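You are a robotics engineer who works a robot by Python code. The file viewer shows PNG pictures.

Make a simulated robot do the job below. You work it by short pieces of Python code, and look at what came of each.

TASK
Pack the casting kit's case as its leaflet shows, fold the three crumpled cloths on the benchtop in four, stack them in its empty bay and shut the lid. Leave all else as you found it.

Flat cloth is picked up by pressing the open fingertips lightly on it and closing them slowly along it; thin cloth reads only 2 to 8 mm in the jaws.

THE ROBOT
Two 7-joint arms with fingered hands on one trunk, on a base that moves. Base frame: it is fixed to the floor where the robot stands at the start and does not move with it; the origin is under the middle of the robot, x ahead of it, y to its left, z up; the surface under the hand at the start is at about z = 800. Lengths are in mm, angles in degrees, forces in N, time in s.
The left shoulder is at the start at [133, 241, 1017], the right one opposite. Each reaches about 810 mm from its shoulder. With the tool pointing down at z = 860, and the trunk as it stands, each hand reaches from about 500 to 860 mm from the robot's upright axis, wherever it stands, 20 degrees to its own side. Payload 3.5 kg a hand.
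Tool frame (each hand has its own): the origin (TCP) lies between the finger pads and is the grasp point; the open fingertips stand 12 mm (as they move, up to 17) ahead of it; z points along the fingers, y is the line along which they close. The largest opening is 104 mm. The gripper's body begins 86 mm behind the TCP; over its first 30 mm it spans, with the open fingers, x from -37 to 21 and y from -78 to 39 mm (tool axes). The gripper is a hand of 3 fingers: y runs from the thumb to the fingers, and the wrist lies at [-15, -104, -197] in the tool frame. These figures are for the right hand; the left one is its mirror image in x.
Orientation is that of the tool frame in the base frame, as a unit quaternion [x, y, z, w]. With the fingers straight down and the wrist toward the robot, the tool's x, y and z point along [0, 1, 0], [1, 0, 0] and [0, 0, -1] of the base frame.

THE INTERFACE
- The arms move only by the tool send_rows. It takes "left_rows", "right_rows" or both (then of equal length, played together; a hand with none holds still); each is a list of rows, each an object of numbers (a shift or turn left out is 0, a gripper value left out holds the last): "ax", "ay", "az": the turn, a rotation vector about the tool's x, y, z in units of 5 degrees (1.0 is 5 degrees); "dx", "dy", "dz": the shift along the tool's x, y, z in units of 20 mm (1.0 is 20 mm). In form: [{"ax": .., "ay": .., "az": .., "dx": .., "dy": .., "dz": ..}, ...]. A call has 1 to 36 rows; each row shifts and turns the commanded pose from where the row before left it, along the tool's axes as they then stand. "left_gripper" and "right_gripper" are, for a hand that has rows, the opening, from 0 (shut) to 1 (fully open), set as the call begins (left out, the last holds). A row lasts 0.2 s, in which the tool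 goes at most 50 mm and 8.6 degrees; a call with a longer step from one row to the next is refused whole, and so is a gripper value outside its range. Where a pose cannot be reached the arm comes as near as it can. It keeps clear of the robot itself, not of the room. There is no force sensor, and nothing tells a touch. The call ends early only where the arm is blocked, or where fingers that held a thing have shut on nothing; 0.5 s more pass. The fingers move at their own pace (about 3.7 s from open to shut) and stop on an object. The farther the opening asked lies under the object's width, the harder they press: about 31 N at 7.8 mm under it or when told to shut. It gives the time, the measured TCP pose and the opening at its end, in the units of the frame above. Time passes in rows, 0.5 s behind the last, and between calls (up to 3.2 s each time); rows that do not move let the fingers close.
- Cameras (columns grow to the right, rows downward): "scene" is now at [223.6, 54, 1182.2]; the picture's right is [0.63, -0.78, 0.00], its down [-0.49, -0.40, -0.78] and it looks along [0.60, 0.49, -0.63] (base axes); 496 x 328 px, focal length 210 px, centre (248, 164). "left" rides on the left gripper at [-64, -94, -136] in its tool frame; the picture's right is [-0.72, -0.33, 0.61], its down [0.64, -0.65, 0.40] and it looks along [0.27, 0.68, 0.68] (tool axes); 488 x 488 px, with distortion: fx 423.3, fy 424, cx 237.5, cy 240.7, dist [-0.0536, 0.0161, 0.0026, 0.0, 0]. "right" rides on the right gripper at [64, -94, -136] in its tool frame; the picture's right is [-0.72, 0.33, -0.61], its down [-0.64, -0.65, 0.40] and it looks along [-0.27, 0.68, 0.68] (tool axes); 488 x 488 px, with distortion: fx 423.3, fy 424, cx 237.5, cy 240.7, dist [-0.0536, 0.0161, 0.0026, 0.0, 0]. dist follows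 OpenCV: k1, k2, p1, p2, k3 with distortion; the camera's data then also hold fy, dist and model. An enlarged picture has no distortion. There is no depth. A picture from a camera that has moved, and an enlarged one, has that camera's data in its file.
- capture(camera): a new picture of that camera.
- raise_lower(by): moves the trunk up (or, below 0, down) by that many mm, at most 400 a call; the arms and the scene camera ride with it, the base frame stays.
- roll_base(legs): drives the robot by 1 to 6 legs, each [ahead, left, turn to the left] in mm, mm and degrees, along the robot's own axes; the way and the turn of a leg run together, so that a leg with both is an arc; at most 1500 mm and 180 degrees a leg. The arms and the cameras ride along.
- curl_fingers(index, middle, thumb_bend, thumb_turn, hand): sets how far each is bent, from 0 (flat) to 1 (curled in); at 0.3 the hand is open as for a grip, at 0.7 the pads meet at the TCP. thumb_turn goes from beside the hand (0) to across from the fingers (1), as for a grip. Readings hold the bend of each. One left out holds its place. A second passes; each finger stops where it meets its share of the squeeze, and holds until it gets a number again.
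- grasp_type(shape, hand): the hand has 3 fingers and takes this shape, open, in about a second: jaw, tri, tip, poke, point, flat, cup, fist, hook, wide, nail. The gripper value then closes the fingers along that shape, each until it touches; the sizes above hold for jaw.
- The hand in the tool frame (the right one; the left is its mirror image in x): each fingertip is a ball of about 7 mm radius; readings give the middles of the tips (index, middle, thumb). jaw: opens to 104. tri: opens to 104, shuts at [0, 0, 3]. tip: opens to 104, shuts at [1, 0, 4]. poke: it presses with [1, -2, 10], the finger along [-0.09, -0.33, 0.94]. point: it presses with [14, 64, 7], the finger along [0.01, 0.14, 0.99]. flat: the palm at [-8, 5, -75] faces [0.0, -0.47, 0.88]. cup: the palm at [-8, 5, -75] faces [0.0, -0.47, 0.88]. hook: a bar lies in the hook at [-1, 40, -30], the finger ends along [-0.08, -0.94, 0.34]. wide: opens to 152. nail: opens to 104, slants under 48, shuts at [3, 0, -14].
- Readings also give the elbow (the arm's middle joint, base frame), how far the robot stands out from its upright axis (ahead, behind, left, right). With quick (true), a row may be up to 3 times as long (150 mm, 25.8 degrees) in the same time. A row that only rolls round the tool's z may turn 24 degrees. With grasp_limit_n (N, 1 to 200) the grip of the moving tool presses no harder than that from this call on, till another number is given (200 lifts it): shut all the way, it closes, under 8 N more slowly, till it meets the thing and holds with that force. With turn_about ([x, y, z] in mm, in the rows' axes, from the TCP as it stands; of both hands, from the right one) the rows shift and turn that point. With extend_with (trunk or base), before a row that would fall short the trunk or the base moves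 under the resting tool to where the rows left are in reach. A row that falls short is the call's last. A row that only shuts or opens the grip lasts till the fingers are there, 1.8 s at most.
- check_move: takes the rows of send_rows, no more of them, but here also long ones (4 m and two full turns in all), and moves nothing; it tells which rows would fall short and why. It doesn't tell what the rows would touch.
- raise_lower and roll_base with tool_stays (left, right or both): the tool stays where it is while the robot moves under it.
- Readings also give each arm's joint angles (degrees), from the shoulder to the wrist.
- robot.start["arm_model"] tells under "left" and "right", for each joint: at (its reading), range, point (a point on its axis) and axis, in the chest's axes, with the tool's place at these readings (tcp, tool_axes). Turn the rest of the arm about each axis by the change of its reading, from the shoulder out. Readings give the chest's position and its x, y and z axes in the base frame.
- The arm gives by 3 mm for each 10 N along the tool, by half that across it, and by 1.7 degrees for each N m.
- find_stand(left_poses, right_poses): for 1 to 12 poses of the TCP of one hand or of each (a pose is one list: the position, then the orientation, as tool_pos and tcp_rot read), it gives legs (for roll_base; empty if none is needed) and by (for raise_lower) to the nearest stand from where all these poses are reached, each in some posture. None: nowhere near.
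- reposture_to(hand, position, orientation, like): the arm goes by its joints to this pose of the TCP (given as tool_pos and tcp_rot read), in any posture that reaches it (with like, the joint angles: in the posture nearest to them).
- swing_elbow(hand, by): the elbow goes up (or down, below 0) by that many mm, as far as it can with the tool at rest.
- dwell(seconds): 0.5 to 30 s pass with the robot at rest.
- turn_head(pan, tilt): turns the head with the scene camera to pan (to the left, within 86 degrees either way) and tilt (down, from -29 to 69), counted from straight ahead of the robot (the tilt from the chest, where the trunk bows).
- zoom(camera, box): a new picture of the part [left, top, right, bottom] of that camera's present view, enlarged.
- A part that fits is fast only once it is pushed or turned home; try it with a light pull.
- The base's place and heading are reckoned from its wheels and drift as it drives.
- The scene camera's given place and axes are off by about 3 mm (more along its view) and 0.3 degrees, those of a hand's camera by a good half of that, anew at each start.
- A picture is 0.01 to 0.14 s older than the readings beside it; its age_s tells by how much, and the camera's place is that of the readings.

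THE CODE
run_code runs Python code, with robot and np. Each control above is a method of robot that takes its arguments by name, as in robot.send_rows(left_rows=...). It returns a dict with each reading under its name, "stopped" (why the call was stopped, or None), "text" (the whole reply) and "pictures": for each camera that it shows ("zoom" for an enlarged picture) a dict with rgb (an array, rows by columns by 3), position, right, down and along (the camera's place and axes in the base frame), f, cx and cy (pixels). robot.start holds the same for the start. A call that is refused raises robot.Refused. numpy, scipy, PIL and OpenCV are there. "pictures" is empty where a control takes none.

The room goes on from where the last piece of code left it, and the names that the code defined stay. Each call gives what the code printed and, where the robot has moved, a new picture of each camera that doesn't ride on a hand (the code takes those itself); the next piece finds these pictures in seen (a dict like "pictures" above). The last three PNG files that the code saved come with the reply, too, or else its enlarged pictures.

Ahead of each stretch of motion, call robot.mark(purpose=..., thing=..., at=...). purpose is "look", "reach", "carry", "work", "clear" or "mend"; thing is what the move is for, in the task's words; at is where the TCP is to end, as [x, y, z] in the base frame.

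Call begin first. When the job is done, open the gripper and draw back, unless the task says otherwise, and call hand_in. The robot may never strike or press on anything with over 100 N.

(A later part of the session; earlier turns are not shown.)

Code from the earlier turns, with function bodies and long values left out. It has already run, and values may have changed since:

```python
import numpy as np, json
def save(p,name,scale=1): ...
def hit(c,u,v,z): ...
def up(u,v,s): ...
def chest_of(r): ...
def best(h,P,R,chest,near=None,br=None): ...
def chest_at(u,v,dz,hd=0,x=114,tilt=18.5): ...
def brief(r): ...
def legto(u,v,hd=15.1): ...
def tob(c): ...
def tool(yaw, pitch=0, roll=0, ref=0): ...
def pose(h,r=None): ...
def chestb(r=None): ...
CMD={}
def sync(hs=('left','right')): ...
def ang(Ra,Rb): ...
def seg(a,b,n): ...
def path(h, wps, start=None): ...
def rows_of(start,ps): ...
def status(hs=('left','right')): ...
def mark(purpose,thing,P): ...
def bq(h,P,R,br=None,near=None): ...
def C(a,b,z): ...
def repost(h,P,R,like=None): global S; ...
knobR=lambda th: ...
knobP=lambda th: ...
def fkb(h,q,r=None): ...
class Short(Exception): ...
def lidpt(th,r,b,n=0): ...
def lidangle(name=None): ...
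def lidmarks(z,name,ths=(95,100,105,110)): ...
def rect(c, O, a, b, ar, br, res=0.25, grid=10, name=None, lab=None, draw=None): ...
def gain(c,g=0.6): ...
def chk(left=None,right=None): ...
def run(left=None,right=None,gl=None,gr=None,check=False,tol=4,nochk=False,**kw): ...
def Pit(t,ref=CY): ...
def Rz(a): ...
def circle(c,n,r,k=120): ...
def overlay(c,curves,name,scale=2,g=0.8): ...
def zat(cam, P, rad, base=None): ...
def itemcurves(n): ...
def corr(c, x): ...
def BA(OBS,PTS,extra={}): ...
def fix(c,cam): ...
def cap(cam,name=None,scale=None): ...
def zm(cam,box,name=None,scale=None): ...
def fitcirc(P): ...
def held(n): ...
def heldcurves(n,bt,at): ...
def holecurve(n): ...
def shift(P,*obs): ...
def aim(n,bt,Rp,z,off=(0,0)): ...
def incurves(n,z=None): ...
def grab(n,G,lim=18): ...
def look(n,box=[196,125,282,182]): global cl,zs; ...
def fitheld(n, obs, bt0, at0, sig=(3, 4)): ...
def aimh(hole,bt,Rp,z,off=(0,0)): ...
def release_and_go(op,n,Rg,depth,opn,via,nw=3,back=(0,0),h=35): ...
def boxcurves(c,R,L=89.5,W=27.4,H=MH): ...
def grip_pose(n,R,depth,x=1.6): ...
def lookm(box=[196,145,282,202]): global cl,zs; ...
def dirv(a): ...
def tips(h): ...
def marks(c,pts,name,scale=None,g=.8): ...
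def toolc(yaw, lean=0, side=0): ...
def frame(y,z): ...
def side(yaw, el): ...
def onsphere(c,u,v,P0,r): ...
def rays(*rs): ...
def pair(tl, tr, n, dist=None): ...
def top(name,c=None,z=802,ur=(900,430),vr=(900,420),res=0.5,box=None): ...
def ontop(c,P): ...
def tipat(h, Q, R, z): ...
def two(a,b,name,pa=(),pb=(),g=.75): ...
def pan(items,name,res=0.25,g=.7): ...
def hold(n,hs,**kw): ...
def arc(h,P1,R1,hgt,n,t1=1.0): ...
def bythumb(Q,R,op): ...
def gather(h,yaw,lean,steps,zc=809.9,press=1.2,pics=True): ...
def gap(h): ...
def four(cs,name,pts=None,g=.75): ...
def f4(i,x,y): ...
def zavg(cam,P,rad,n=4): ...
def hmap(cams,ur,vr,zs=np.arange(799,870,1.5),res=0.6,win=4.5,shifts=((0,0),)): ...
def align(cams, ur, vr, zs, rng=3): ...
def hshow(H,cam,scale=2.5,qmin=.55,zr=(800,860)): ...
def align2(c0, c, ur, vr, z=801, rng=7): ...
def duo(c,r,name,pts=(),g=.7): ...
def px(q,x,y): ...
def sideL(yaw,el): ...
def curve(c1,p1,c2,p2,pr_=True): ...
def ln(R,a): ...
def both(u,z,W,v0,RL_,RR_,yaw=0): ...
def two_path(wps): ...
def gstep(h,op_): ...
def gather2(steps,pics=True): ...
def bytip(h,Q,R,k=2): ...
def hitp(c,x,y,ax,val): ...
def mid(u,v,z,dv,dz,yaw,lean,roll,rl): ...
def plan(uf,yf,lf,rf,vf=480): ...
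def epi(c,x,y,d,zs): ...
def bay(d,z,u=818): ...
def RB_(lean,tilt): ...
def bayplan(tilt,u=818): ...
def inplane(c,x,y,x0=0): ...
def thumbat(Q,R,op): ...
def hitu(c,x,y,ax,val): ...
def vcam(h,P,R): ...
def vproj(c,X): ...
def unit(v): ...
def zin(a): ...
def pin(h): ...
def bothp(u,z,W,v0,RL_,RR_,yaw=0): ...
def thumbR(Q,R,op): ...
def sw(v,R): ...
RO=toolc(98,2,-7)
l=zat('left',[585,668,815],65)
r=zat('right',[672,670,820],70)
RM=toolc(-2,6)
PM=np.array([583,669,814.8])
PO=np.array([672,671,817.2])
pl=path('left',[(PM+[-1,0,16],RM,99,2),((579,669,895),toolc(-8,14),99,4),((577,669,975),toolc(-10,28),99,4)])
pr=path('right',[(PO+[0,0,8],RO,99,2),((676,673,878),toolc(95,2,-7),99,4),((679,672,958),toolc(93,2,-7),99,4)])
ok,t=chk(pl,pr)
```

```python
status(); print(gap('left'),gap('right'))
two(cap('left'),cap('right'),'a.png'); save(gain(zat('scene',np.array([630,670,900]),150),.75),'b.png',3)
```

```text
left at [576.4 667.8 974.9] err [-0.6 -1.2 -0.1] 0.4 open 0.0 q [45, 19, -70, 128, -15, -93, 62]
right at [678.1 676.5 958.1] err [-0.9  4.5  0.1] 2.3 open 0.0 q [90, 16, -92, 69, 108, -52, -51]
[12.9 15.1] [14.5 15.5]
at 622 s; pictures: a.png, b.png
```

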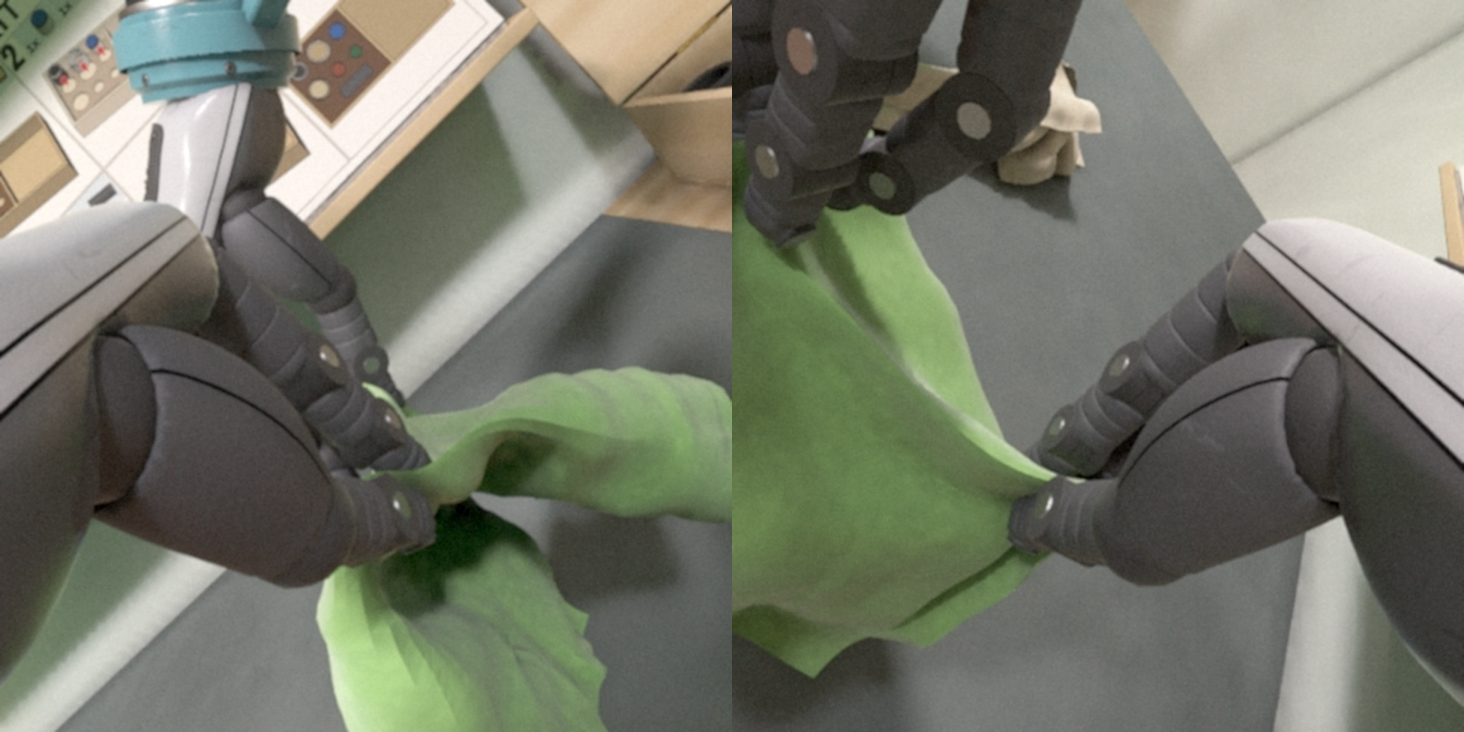

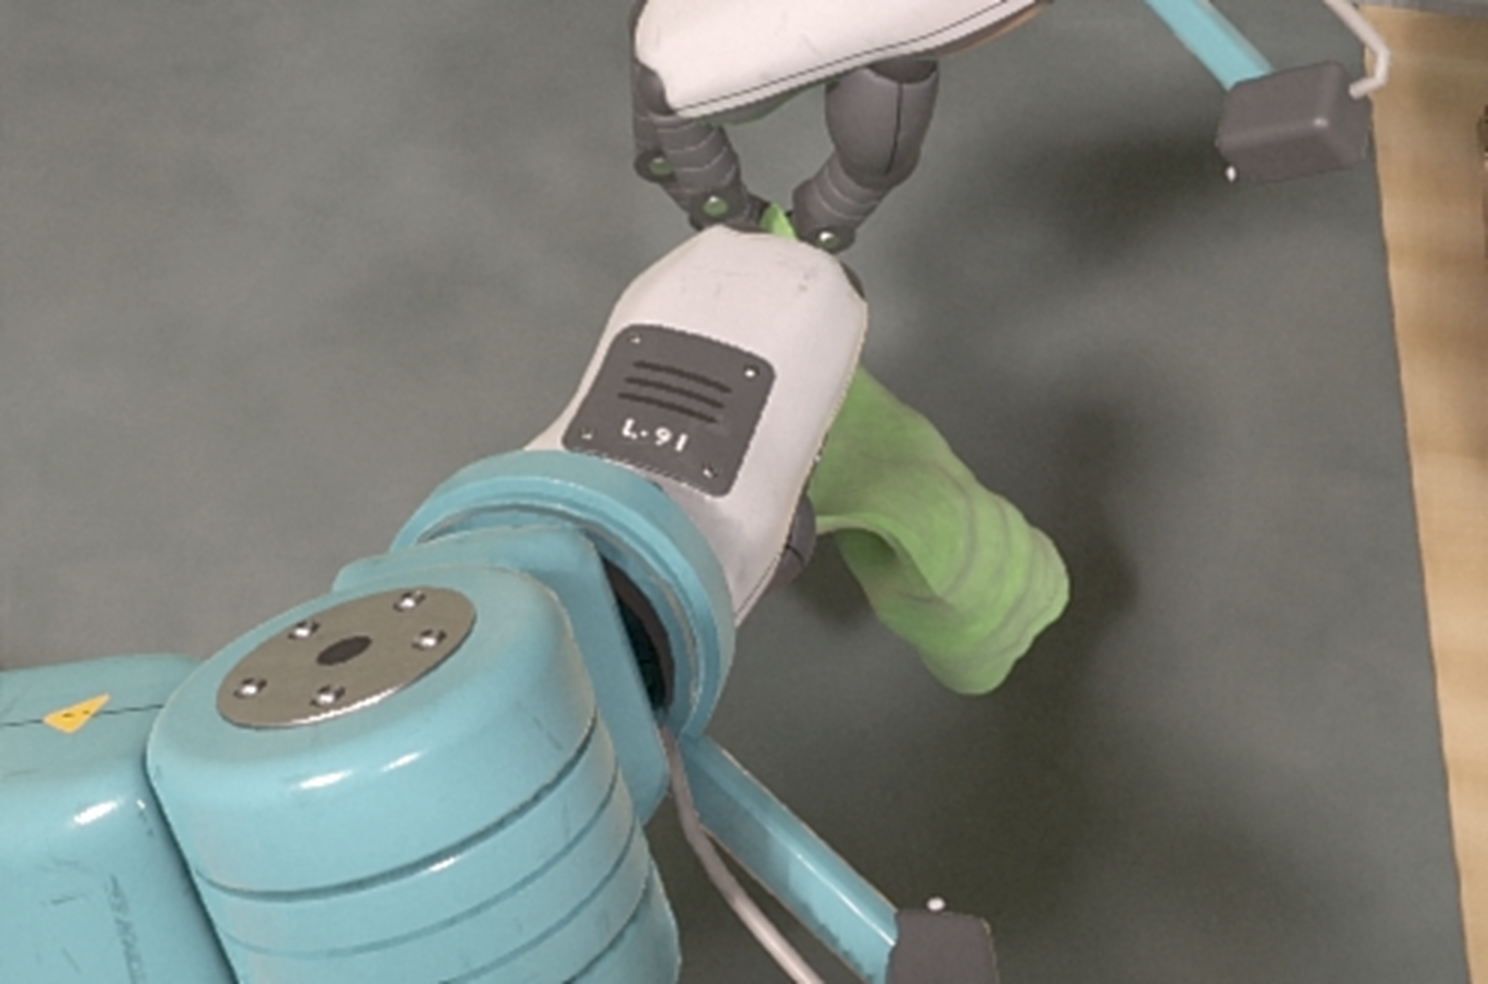

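```python
sync()
def mid2(u,v,z,dv,dz,yaw,lean,roll,rl,tilt=7):
    return (np.array([u,v,z],float),tool(yaw,lean,roll)),(np.array([u+np.sqrt(103**2-dv**2-dz**2),v+dv,z+dz]),toolc(94,rl,-tilt))
WA=[(mid2(570,715,962,10,-15,-12,24,14,20,9),4),(mid2(566,712,935,12,-14,-14,20,22,28,9),2),(mid2(563,660,922,13,-13,-15,16,24,30,9),3),(mid2(560,580,915,14,-12,-18,12,24,28,8),4)]
WB=[(mid2(557,520,895,16,-10,-22,10,22,26,7),3),(mid2(555,478,858,19,-6,-25,8,22,25,7),3),(mid2(554,460,823,22,-2,-28,6,22,25,7),3)]
print(chk(*two_path(WA+WB))[1][:400])
```

```text
22 rows: left hand would fall short: row 19, 20, 21, 22 (row 19: joint 2 at its end (1 is at the shoulder); short by 19.0 mm and 1.0 degrees; no clear posture reaches the last pose from here; it does with the base 0.0 mm ahead and -100.0 to the left; it does with the tool turned by [-13.0, -7.0, -3.0] degrees about the base axes; with extend_with the robot looks for a place from which the rows are
at 622 s; pictures: scene
```

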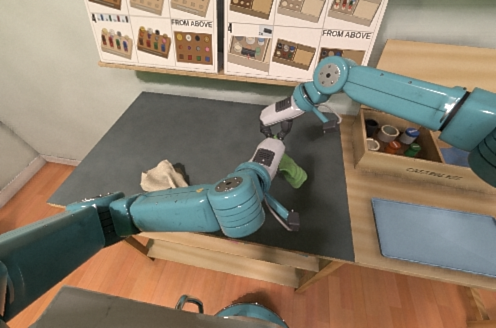

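```python
mark('work','green cloth',WA[-1][0][1][0])
run(*two_path(WA),quiet=True,tol=7); print(gap('left'),gap('right')); status()
l=cap('left');r=cap('right');two(l,r,'lr.png',g=.65); save(gain(zat('scene',np.array([610,620,850]),150),.75),'b.png',3)
```

```text
[12.4 14.2] [14.5 15.3]
left at [560.  579.7 914.5] err [-0.  -0.3 -0.5] 0.2 open 0.0 q [59, -9, -82, 92, 4, -107, 51]
right at [660.3 594.4 902.4] err [-1.   0.4 -0.6] 0.4 open 0.0 q [64, 30, -69, 65, 130, -58, -93]
at 625 s; pictures: scene, lr.png, b.png
```

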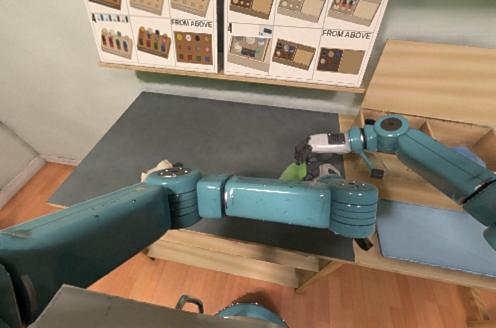

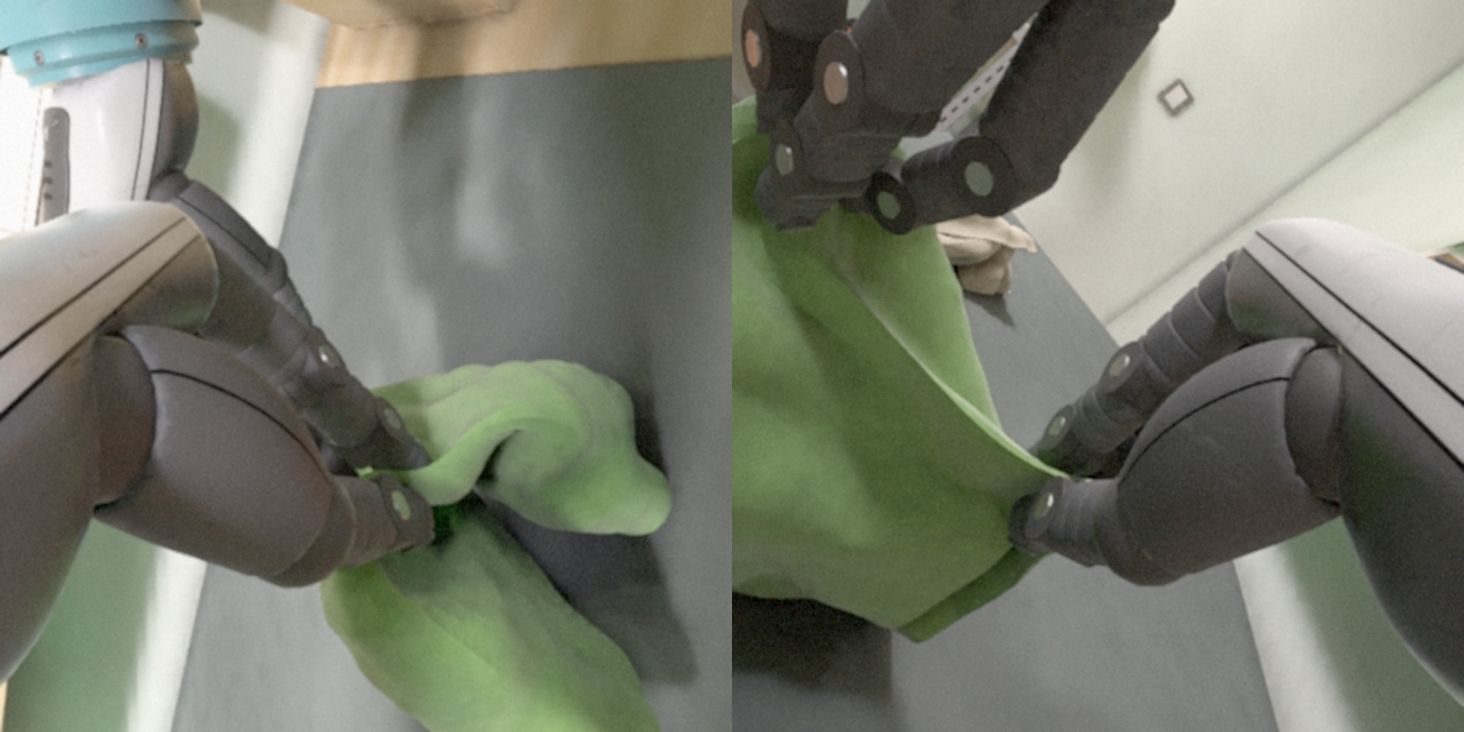

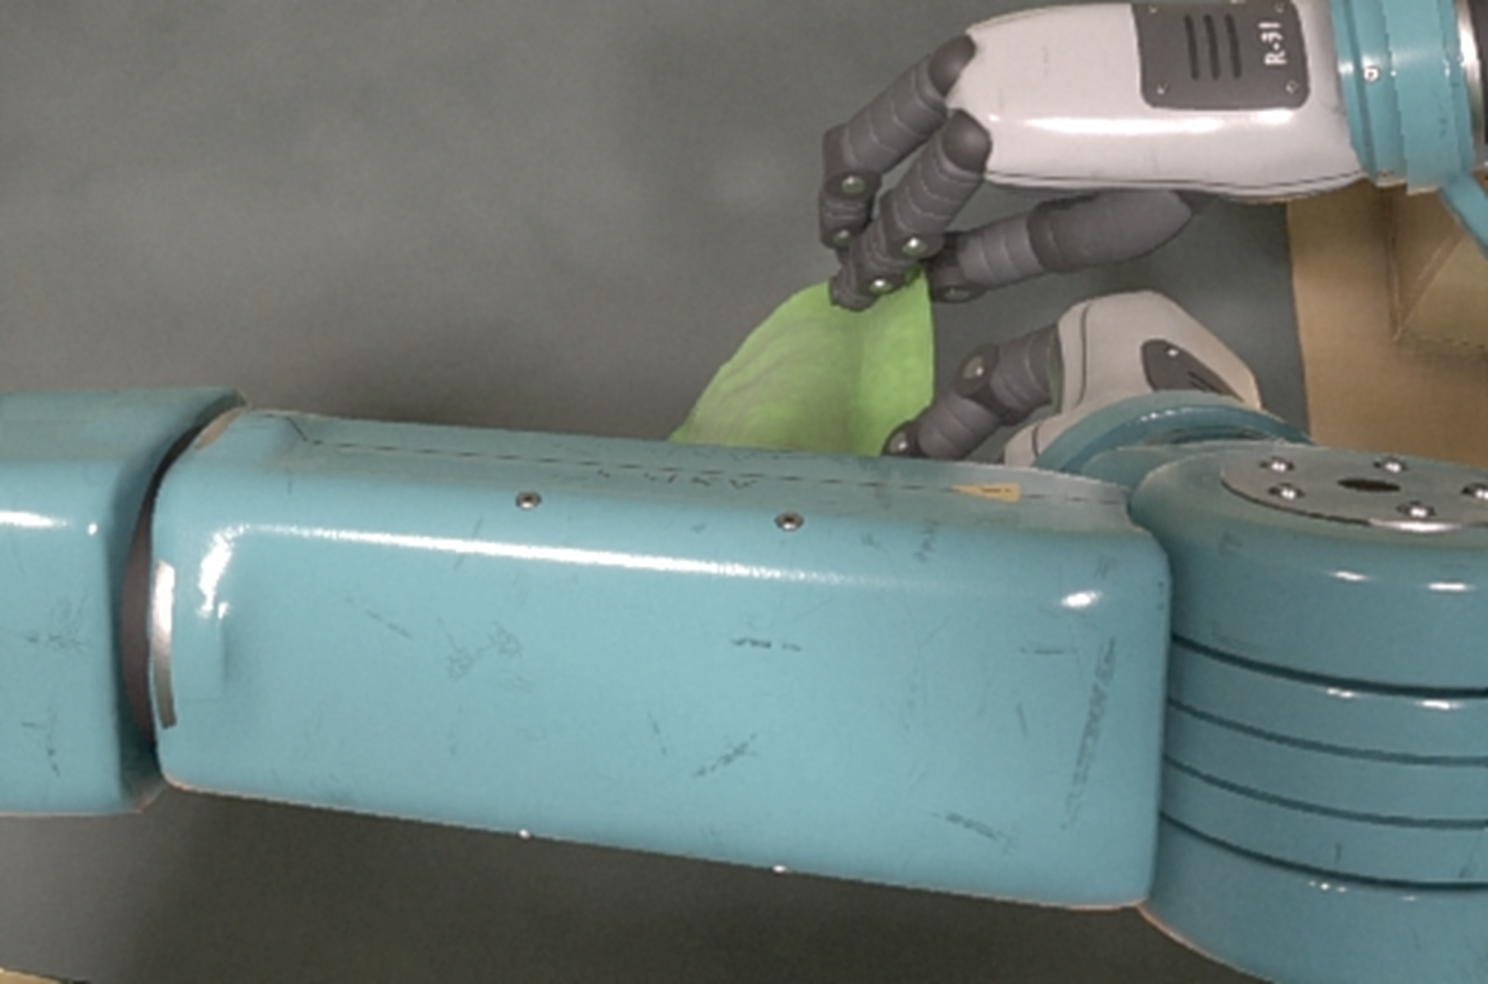

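```python
for nm,(x,y) in dict(tip=(668,495),t2=(645,533),b=(635,420),b2=(590,368),b3=(520,362),in_=(545,528),trail=(655,720)).items():
    print(nm,[hit(l,*up(x,y,1.5),z).round(0).tolist() for z in (803,820,840,860)])
lz=zm('left',[240,210,480,450]); rz=zm('right',[0,250,238,488]); two(lz,rz,'lr.png',g=.55)
```

```text
tip [[553.0, 577.0, 803.0], [542.0, 571.0, 820.0], [529.0, 564.0, 840.0], [516.0, 557.0, 860.0]]
t2 [[555.0, 594.0, 803.0], [544.0, 586.0, 820.0], [531.0, 578.0, 840.0], [518.0, 569.0, 860.0]]
b [[576.0, 559.0, 803.0], [563.0, 555.0, 820.0], [548.0, 549.0, 840.0], [532.0, 544.0, 860.0]]
b2 [[605.0, 549.0, 803.0], [589.0, 545.0, 820.0], [571.0, 541.0, 840.0], [553.0, 537.0, 860.0]]
b3 [[645.0, 561.0, 803.0], [626.0, 556.0, 820.0], [604.0, 551.0, 840.0], [582.0, 545.0, 860.0]]
in_ [[599.0, 619.0, 803.0], [584.0, 609.0, 820.0], [566.0, 598.0, 840.0], [548.0, 587.0, 860.0]]
trail [[525.0, 648.0, 803.0], [517.0, 636.0, 820.0], [506.0, 622.0, 840.0], [496.0, 607.0, 860.0]]
at 625 s; pictures: lr.png
```

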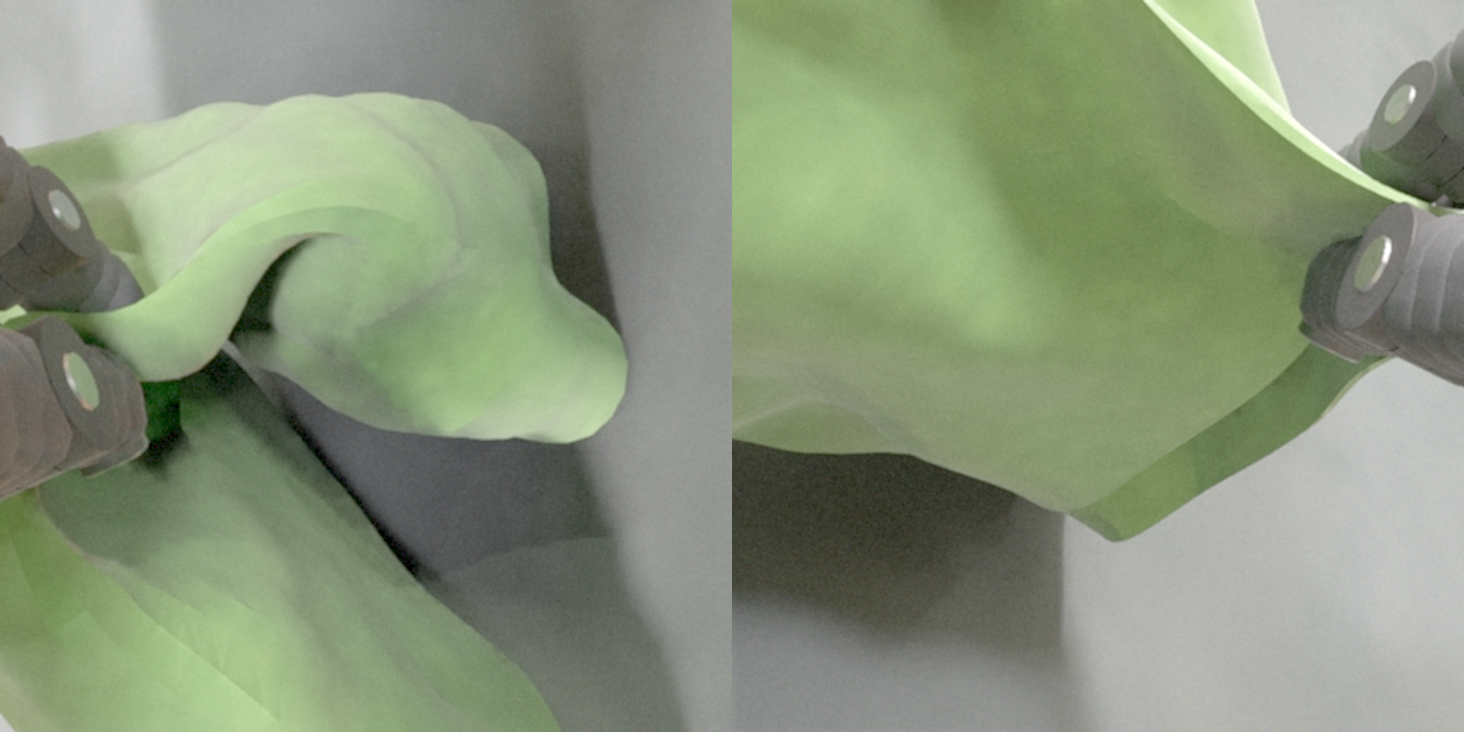

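```python
S=robot.roll_base(legs=[legto(165,555,15.1)],tool_stays='both'); print(S['stopped']); sync(); status()
WB=[(mid2(558,552,898,15,-11,-19,11,24,28,7),2),(mid2(556,510,878,17,-9,-21,9,23,27,7),3)]
WC=[(mid2(555,470,855,19,-6,-23,8,22,25,7),3),(mid2(554,440,824,21,-2,-25,6,22,25,7),3)]
print(chk(*two_path(WB+WC))[1][:200])
run(*two_path(WB),quiet=True,tol=7); print(gap('left'),gap('right'))
l=cap('left');r=cap('right');two(l,r,'lr.png',g=.6)
```

```text
None
left at [558.3 581.3 914.3] err [0. 0. 0.] 0.0 open 0.0 q [58, 11, -86, 120, 5, -115, 55]
right at [658.8 596.3 902.4] err [0. 0. 0.] 0.0 open 0.0 q [64, 24, -75, 76, 122, -43, -80]
11 rows: every row is in reach
[12.4 14.2] [14.5 15.3]
at 629 s; pictures: scene, lr.png
```

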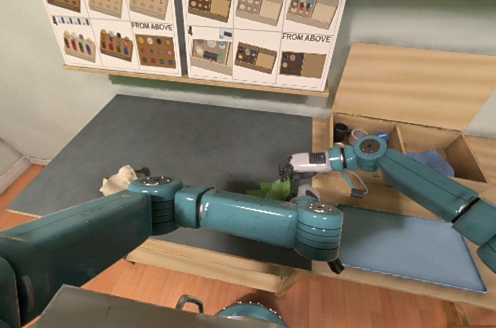

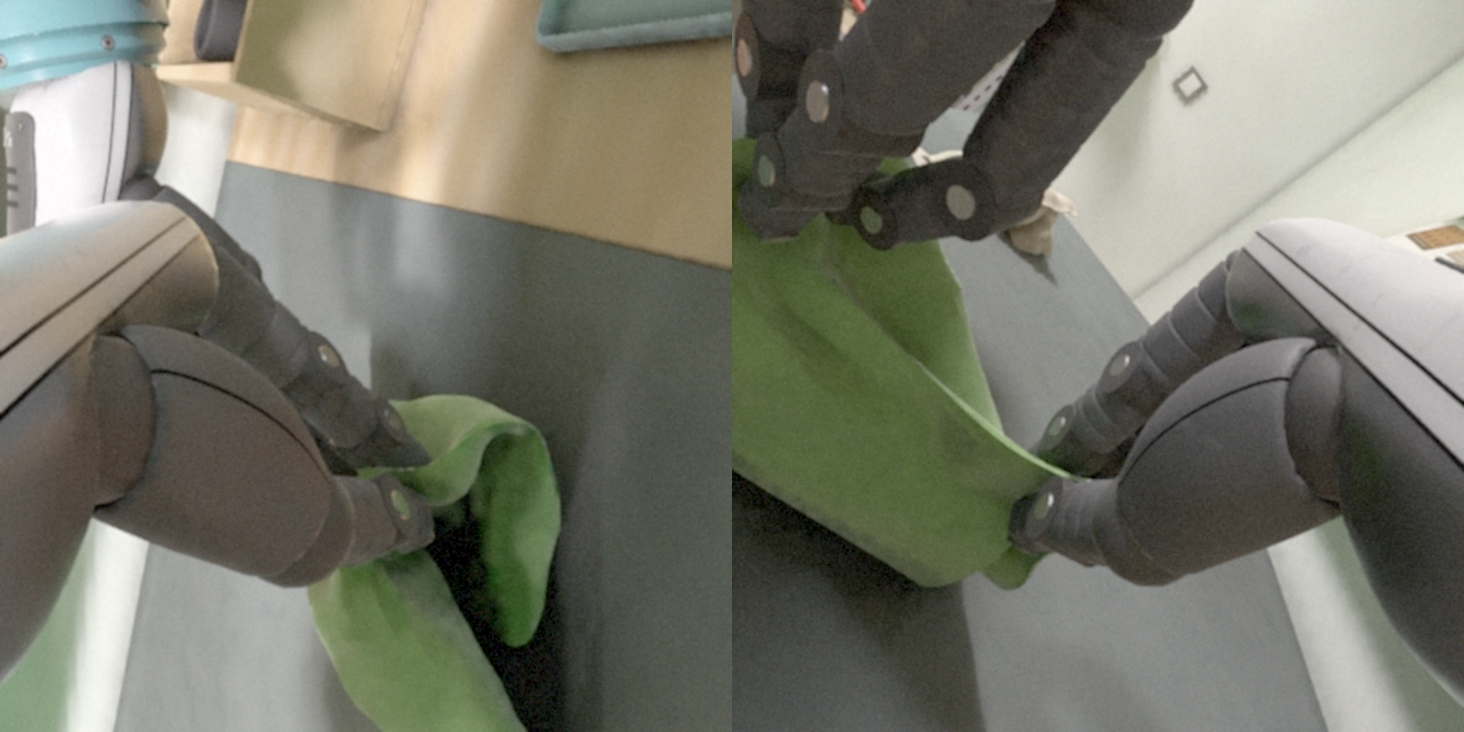

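```python
for nm,(x,y) in dict(tip=(515,645),b=(558,520),trail=(525,730)).items():
    print(nm,[hit(l,*up(x,y,1.5),z).round(0).tolist() for z in (803,820,840)])
for nm,(x,y) in dict(a=(935,585),b=(1010,588),c=(735,470)).items():
    print(nm,[hit(r,*up(x-732,y,1.5),z).round(0).tolist() for z in (803,820,840)])
c=zat('scene',np.array([640,560,830]),90); rz=zm('right',[0,250,238,488]); duo(c,rz,'lr.png',g=.55)
```

```text
tip [[554.0, 572.0, 803.0], [541.0, 559.0, 820.0], [526.0, 543.0, 840.0]]
b [[555.0, 522.0, 803.0], [542.0, 514.0, 820.0], [527.0, 505.0, 840.0]]
trail [[538.0, 594.0, 803.0], [527.0, 579.0, 820.0], [514.0, 561.0, 840.0]]
a [[666.0, 541.0, 803.0], [657.0, 520.0, 820.0], [646.0, 495.0, 840.0]]
b [[697.0, 569.0, 803.0], [684.0, 544.0, 820.0], [668.0, 515.0, 840.0]]
c [[596.0, 518.0, 803.0], [596.0, 500.0, 820.0], [596.0, 478.0, 840.0]]
at 629 s; pictures: lr.png
```

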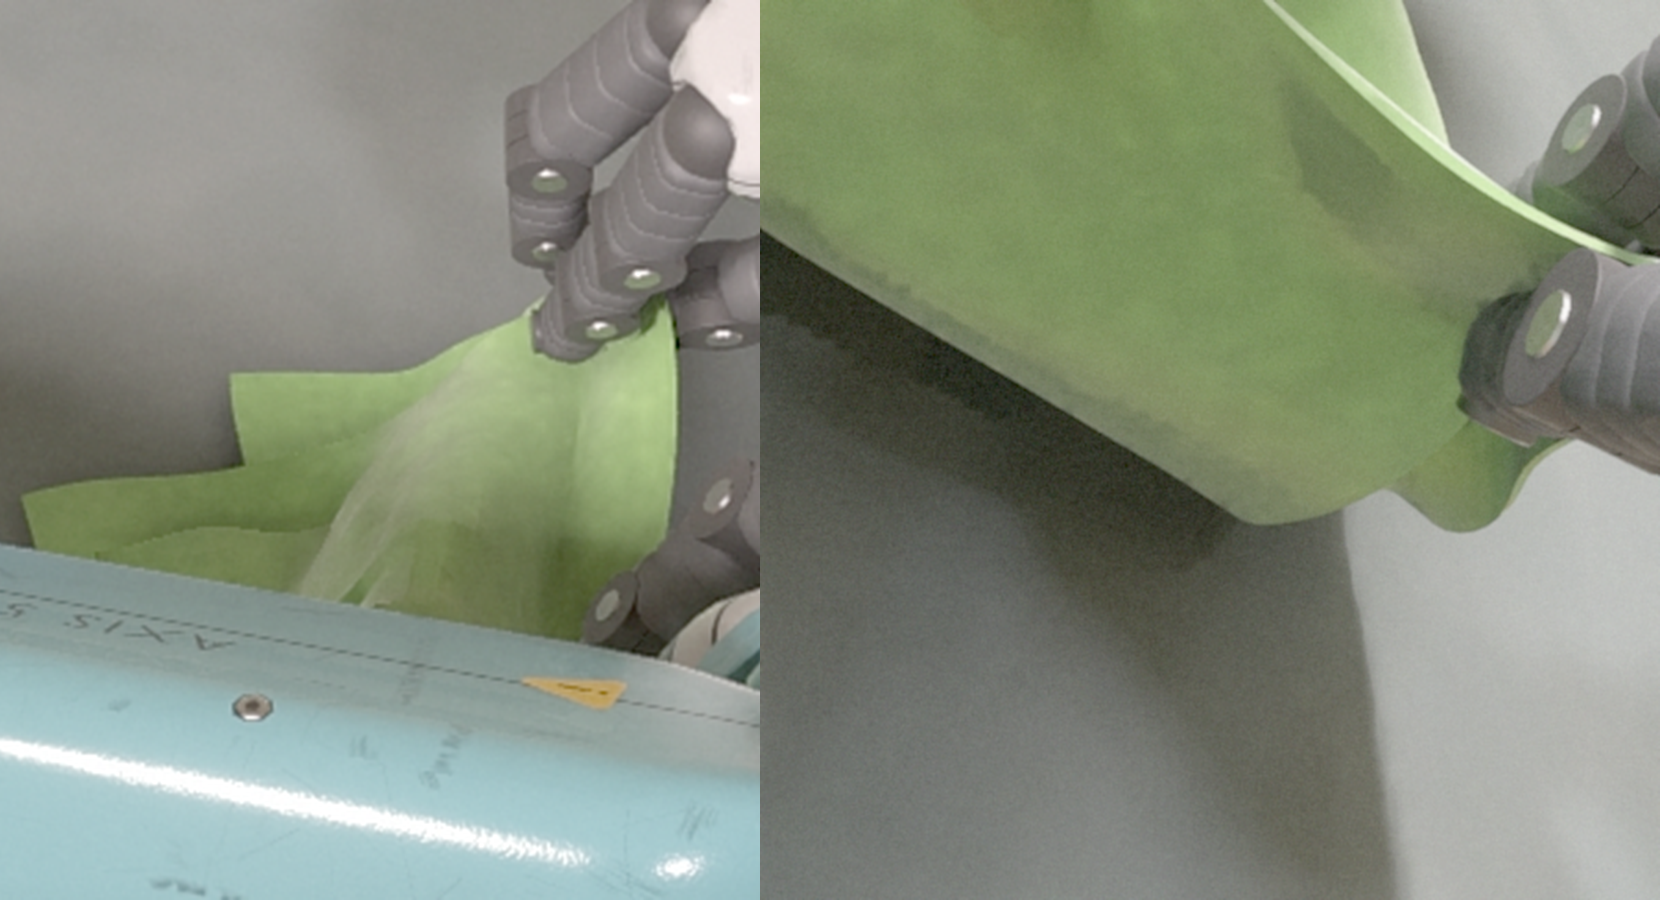

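```python
WC=[(mid2(557,465,858,19,-7,-23,8,22,25,7),3),(mid2(558,436,842,20,-5,-25,6,22,25,7),2),(mid2(559,422,826,21,-3,-25,6,22,25,7),2)]
print(chk(*two_path(WC))[1][:200])
run(*two_path(WC),quiet=True,tol=7); print(gap('left'),gap('right')); status()
l=cap('left');r=cap('right');two(l,r,'lr.png',g=.6)
c=zm('scene',[250,160,350,235]); top('t.png',c,z=806,ur=(740,500),vr=(640,380),res=0.25)
```

```text
7 rows: every row is in reach
[12.4 14.2] [14.5 15.3]
left at [559.6 422.1 827.1] err [0.6 0.1 1.1] 0.2 open 0.0 q [52, -16, -88, 76, 6, -94, 53]
right at [659.1 442.6 824. ] err [-0.7 -0.4  1. ] 0.3 open 0.0 q [54, 35, -67, 66, 128, -58, -102]
at 631 s; pictures: scene, lr.png, t.png
```

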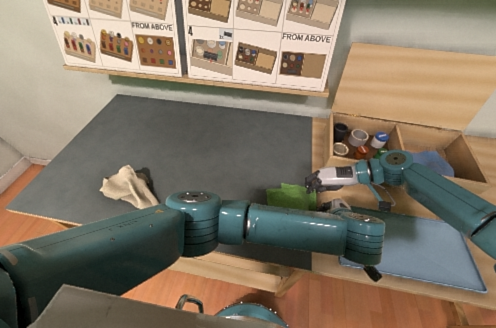

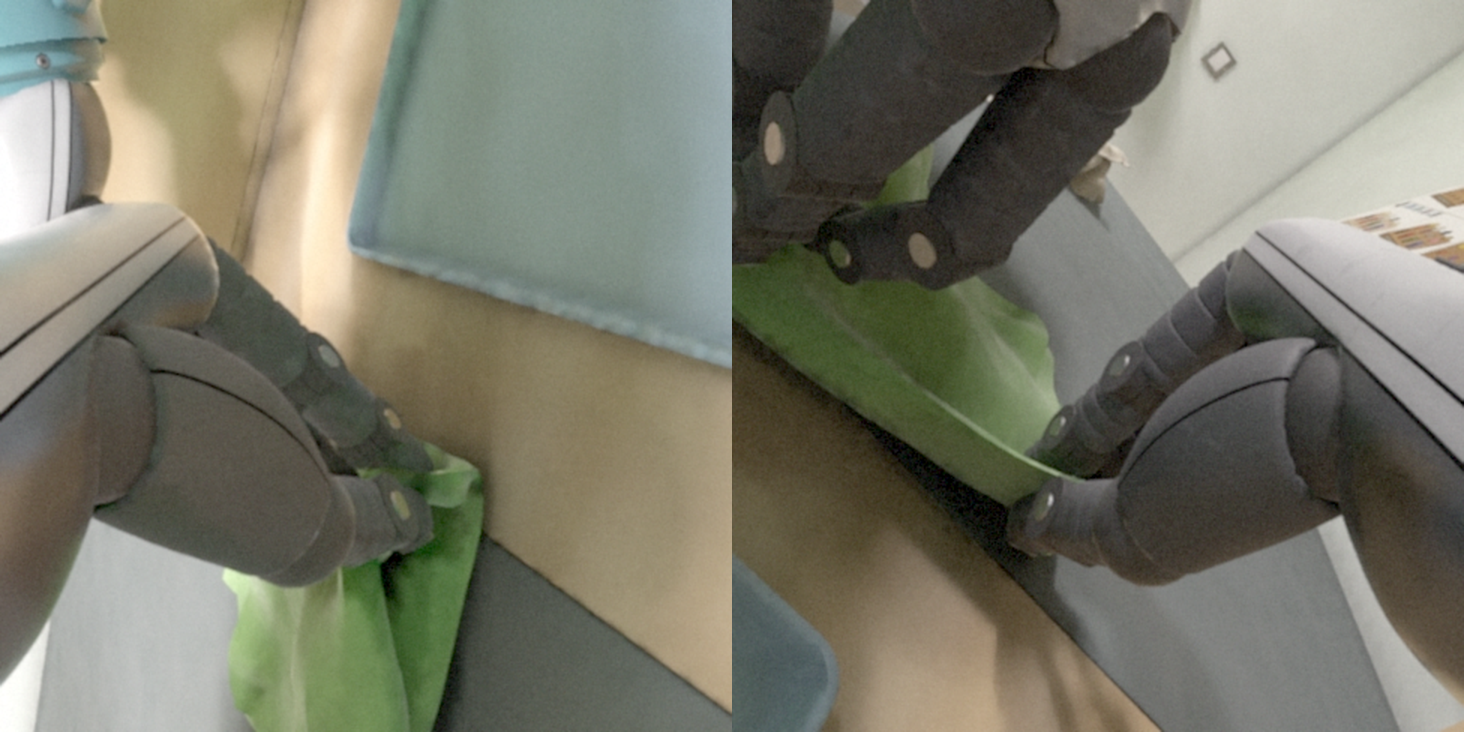

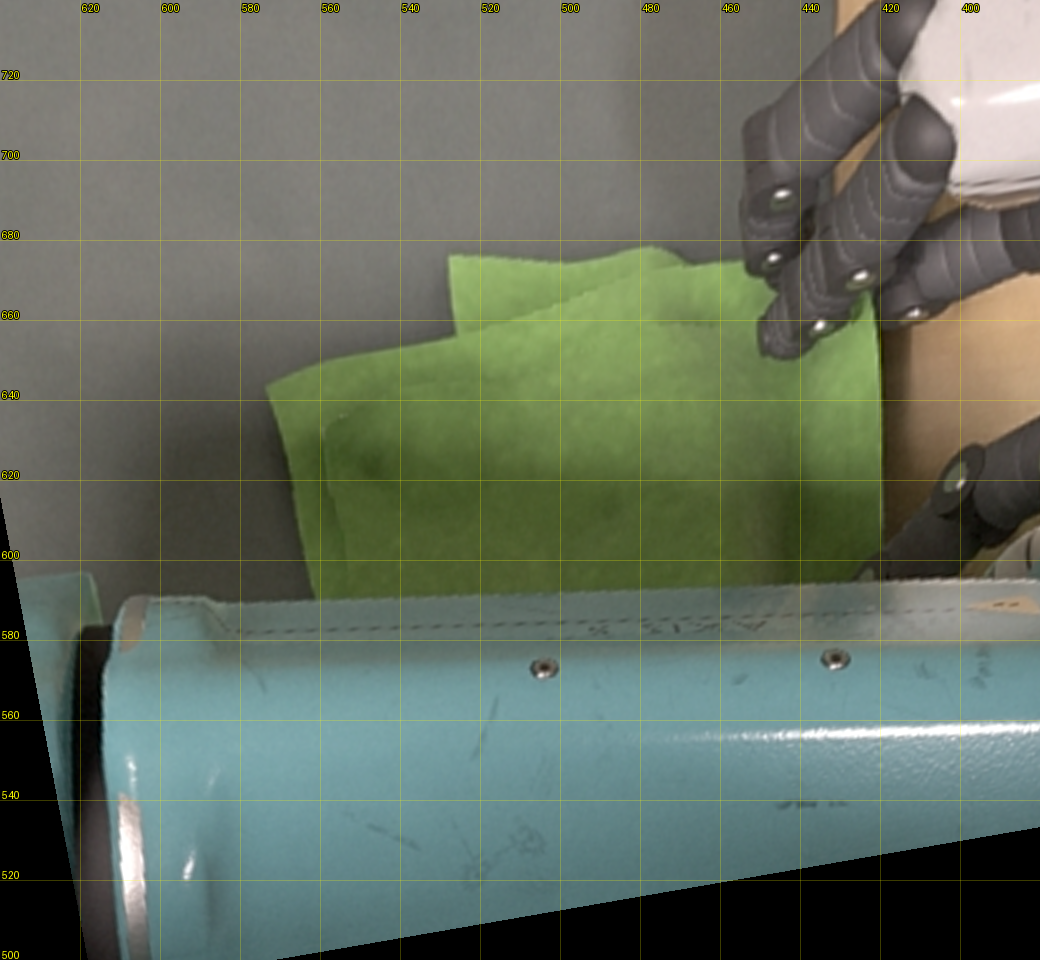

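```python
PL,RL=CMD['left'];PR,RR=CMD['right']
pl=path('left',[(PL+[-4,0,0],None,40),(PL+[-9,1,1],None,40),(PL+[-12,1,3],None,40),(PL+[-13,0,10],None,40),(PL+[-12,3,40],tool(-28,4,16),40),(PL+[0,40,75],tool(-35,2,9),45),([580,640,930],toolc(-55,0,6),48)])
pr=path('right',[(PR+[0,-4,0],None,40),(PR+[0,-10,0],None,40),(PR+[0,-18,1],None,40),(PR+[0,-30,1],None,40),(PR+[0,-42,4],toolc(94,22,-7),40),(PR+[-5,-45,35],toolc(94,17,-7),40),([640,410,905],toolc(94,8,-5),40)])
ok,t=chk(pl,pr); print(len(pl),len(pr),t[:200])
mark('clear','green cloth',pr[-1][0])
run(pl,pr,gl=30,gr=32,quiet=True); status()
c=zm('scene',[250,160,350,240]); top('t.png',c,z=806,ur=(720,480),vr=(640,380),res=0.25)
l=cap('left');r=cap('right');two(l,r,'lr.png',g=.6)
```

```text
11 8 11 rows: every row is in reach
left at [579.7 640.1 930.9] err [-0.3  0.1  0.9] 0.5 open 29.8 q [65, 45, -75, 127, 48, -64, 24]
right at [639.9 409.1 905.1] err [-0.1 -0.9  0.1] 0.2 open 33.6 q [71, 48, -78, 92, 111, -54, -67]
at 634 s; pictures: scene, t.png, lr.png
```

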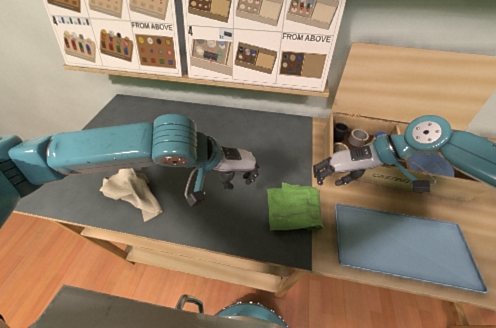

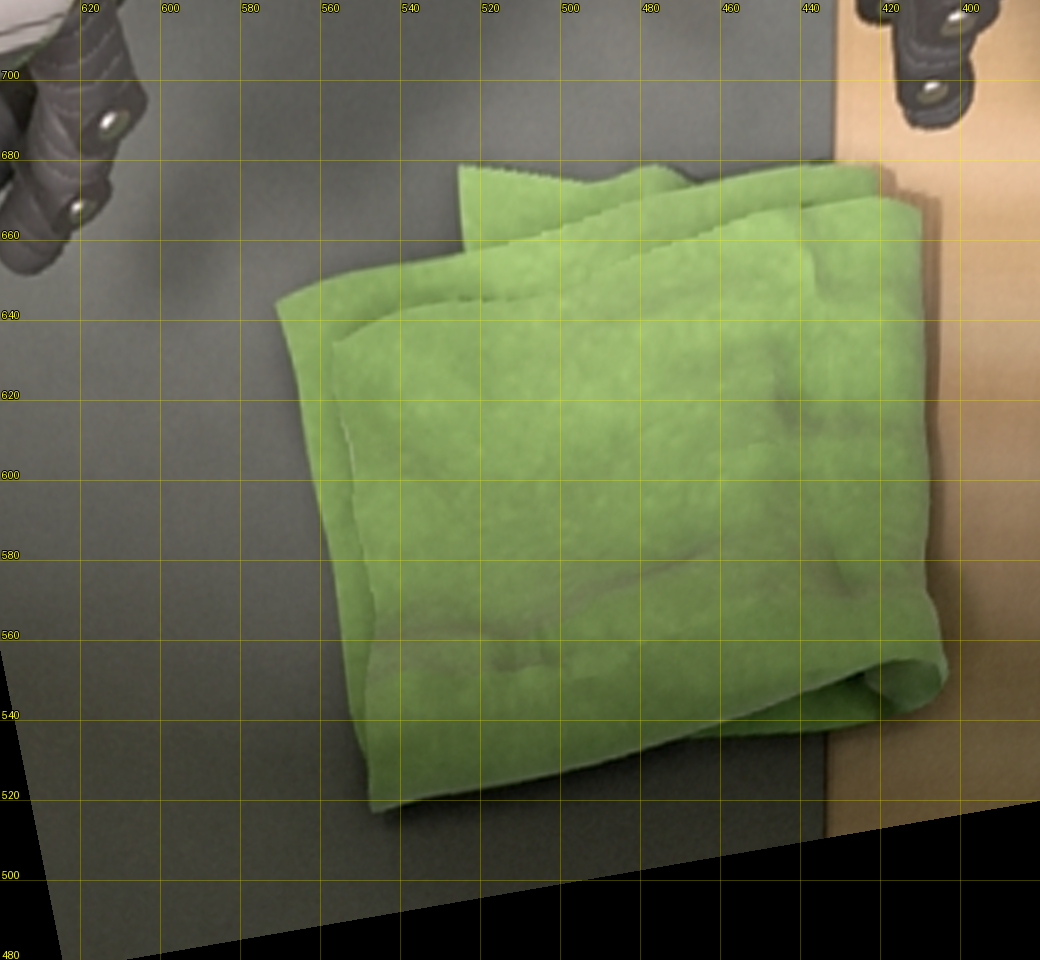

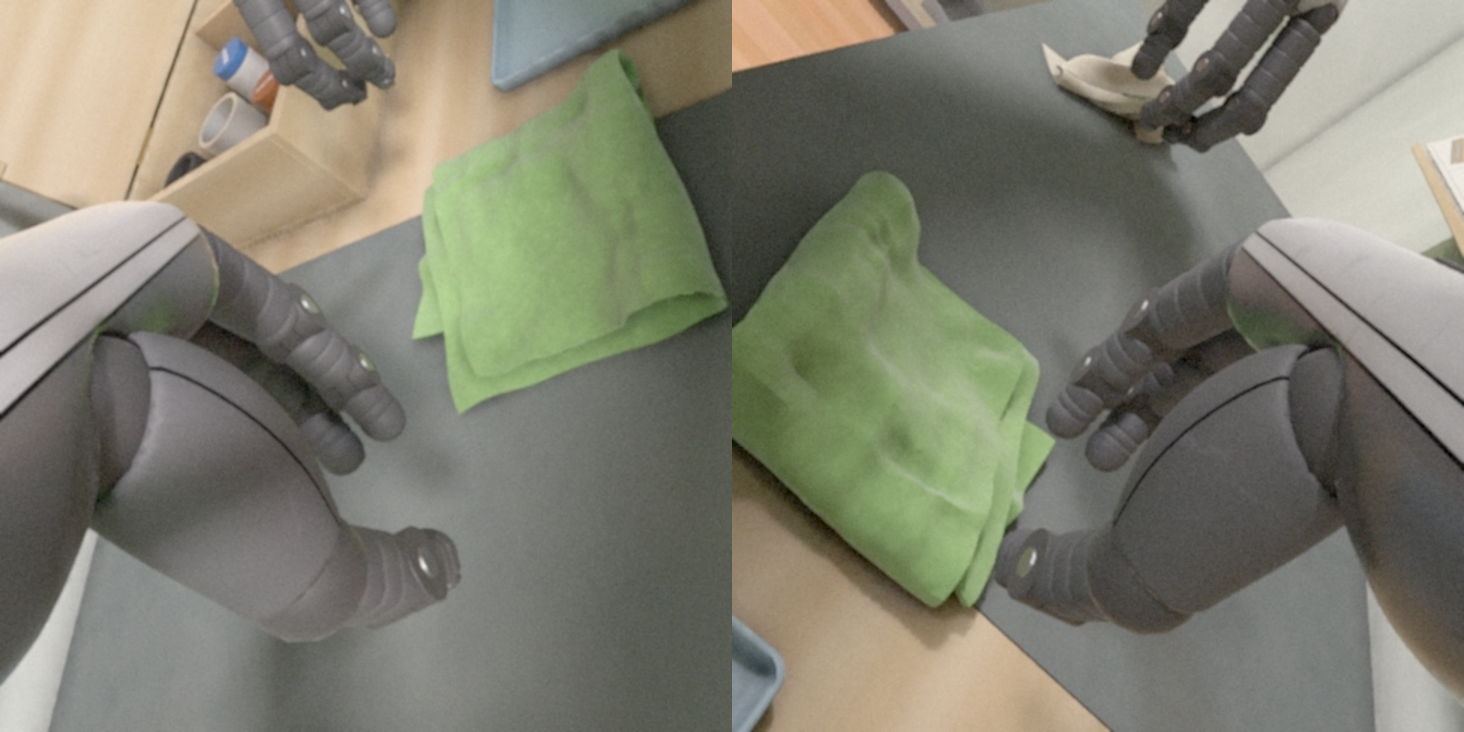

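```python
RLs=toolc(-88,9,3); q0=np.array([630,562.5,809.0]); q1=q0+[27,-21,0.8]
mark('work','green cloth',thumbR(q1,RLs,14))
pl=path('left',[(thumbR(q0+[-3,3,30],RLs,14),RLs,35),(thumbR(q0+[0,0,7],RLs,14),RLs,14)])
run(pl,None,gl=14,quiet=True); print(tips('left').round(1))
a=zat('left',q0,50); c=zat('scene',q0,60); duo(c,a,'d.png',pts=[q0-[0,0,6]])
```

```text
[[624.7 533.8 818.4]
 [641.9 533.  818.6]
 [629.  562.1 815.6]]
at 636 s; pictures: scene, d.png
```

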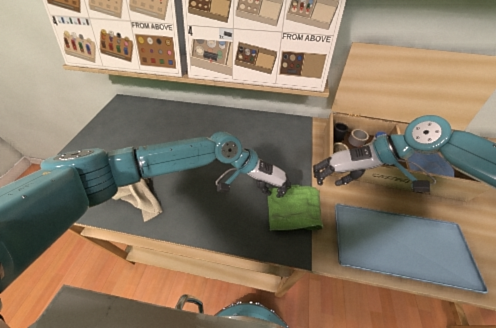

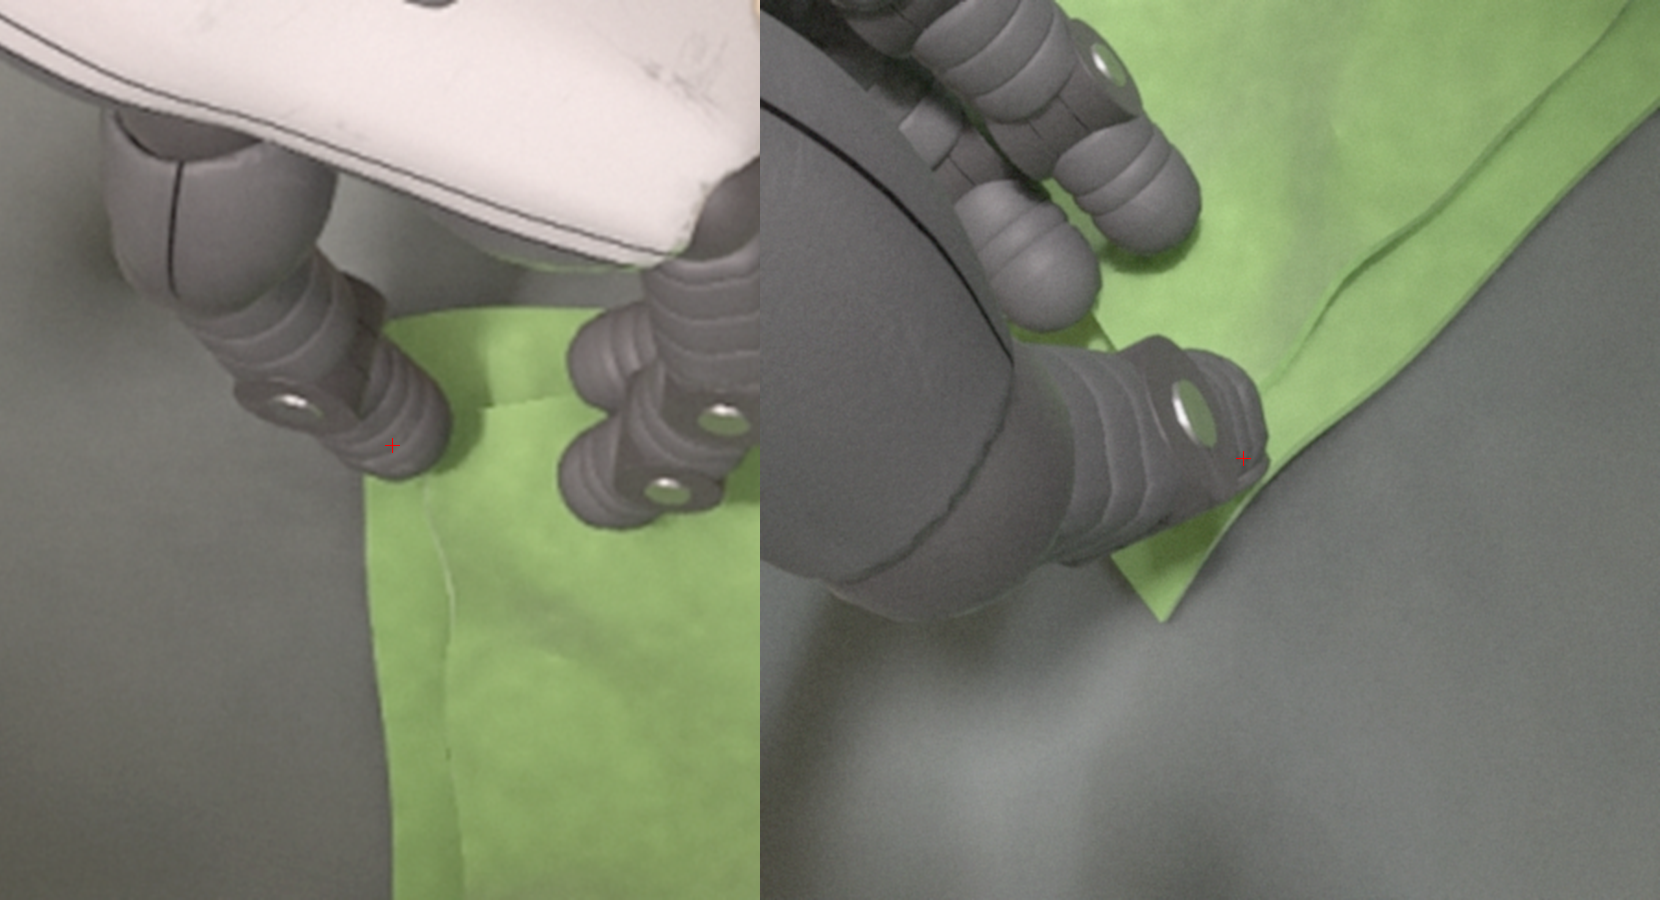

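```python
R0_=toolc(-88,7,3); R1_=toolc(-94,10.5,3)
pl=path('left',[(thumbR(q0,R0_,14),R0_,4),(thumbR(q1,R1_,14),R1_,5)])
try: run(pl,None,quiet=True,tol=7)
except Short as e: print(e)
print(tips('left').round(1))
P0=CMD['left'][0]
run(path('left',[(P0+[0,0,12],R1_,12),([600,545,885],toolc(-90,4,14),30)]),None,gl=30,quiet=True)
c=zm('scene',[250,160,350,240]); top('t.png',c,z=806,ur=(720,480),vr=(640,380),res=0.25)
l=cap('left');r=cap('right');two(l,r,'lr.png',g=.6)
```

```text
[[648.2 514.5 814.1]
 [665.2 511.9 814.3]
 [655.5 542.2 810.7]]
at 640 s; pictures: scene, t.png, lr.png
```

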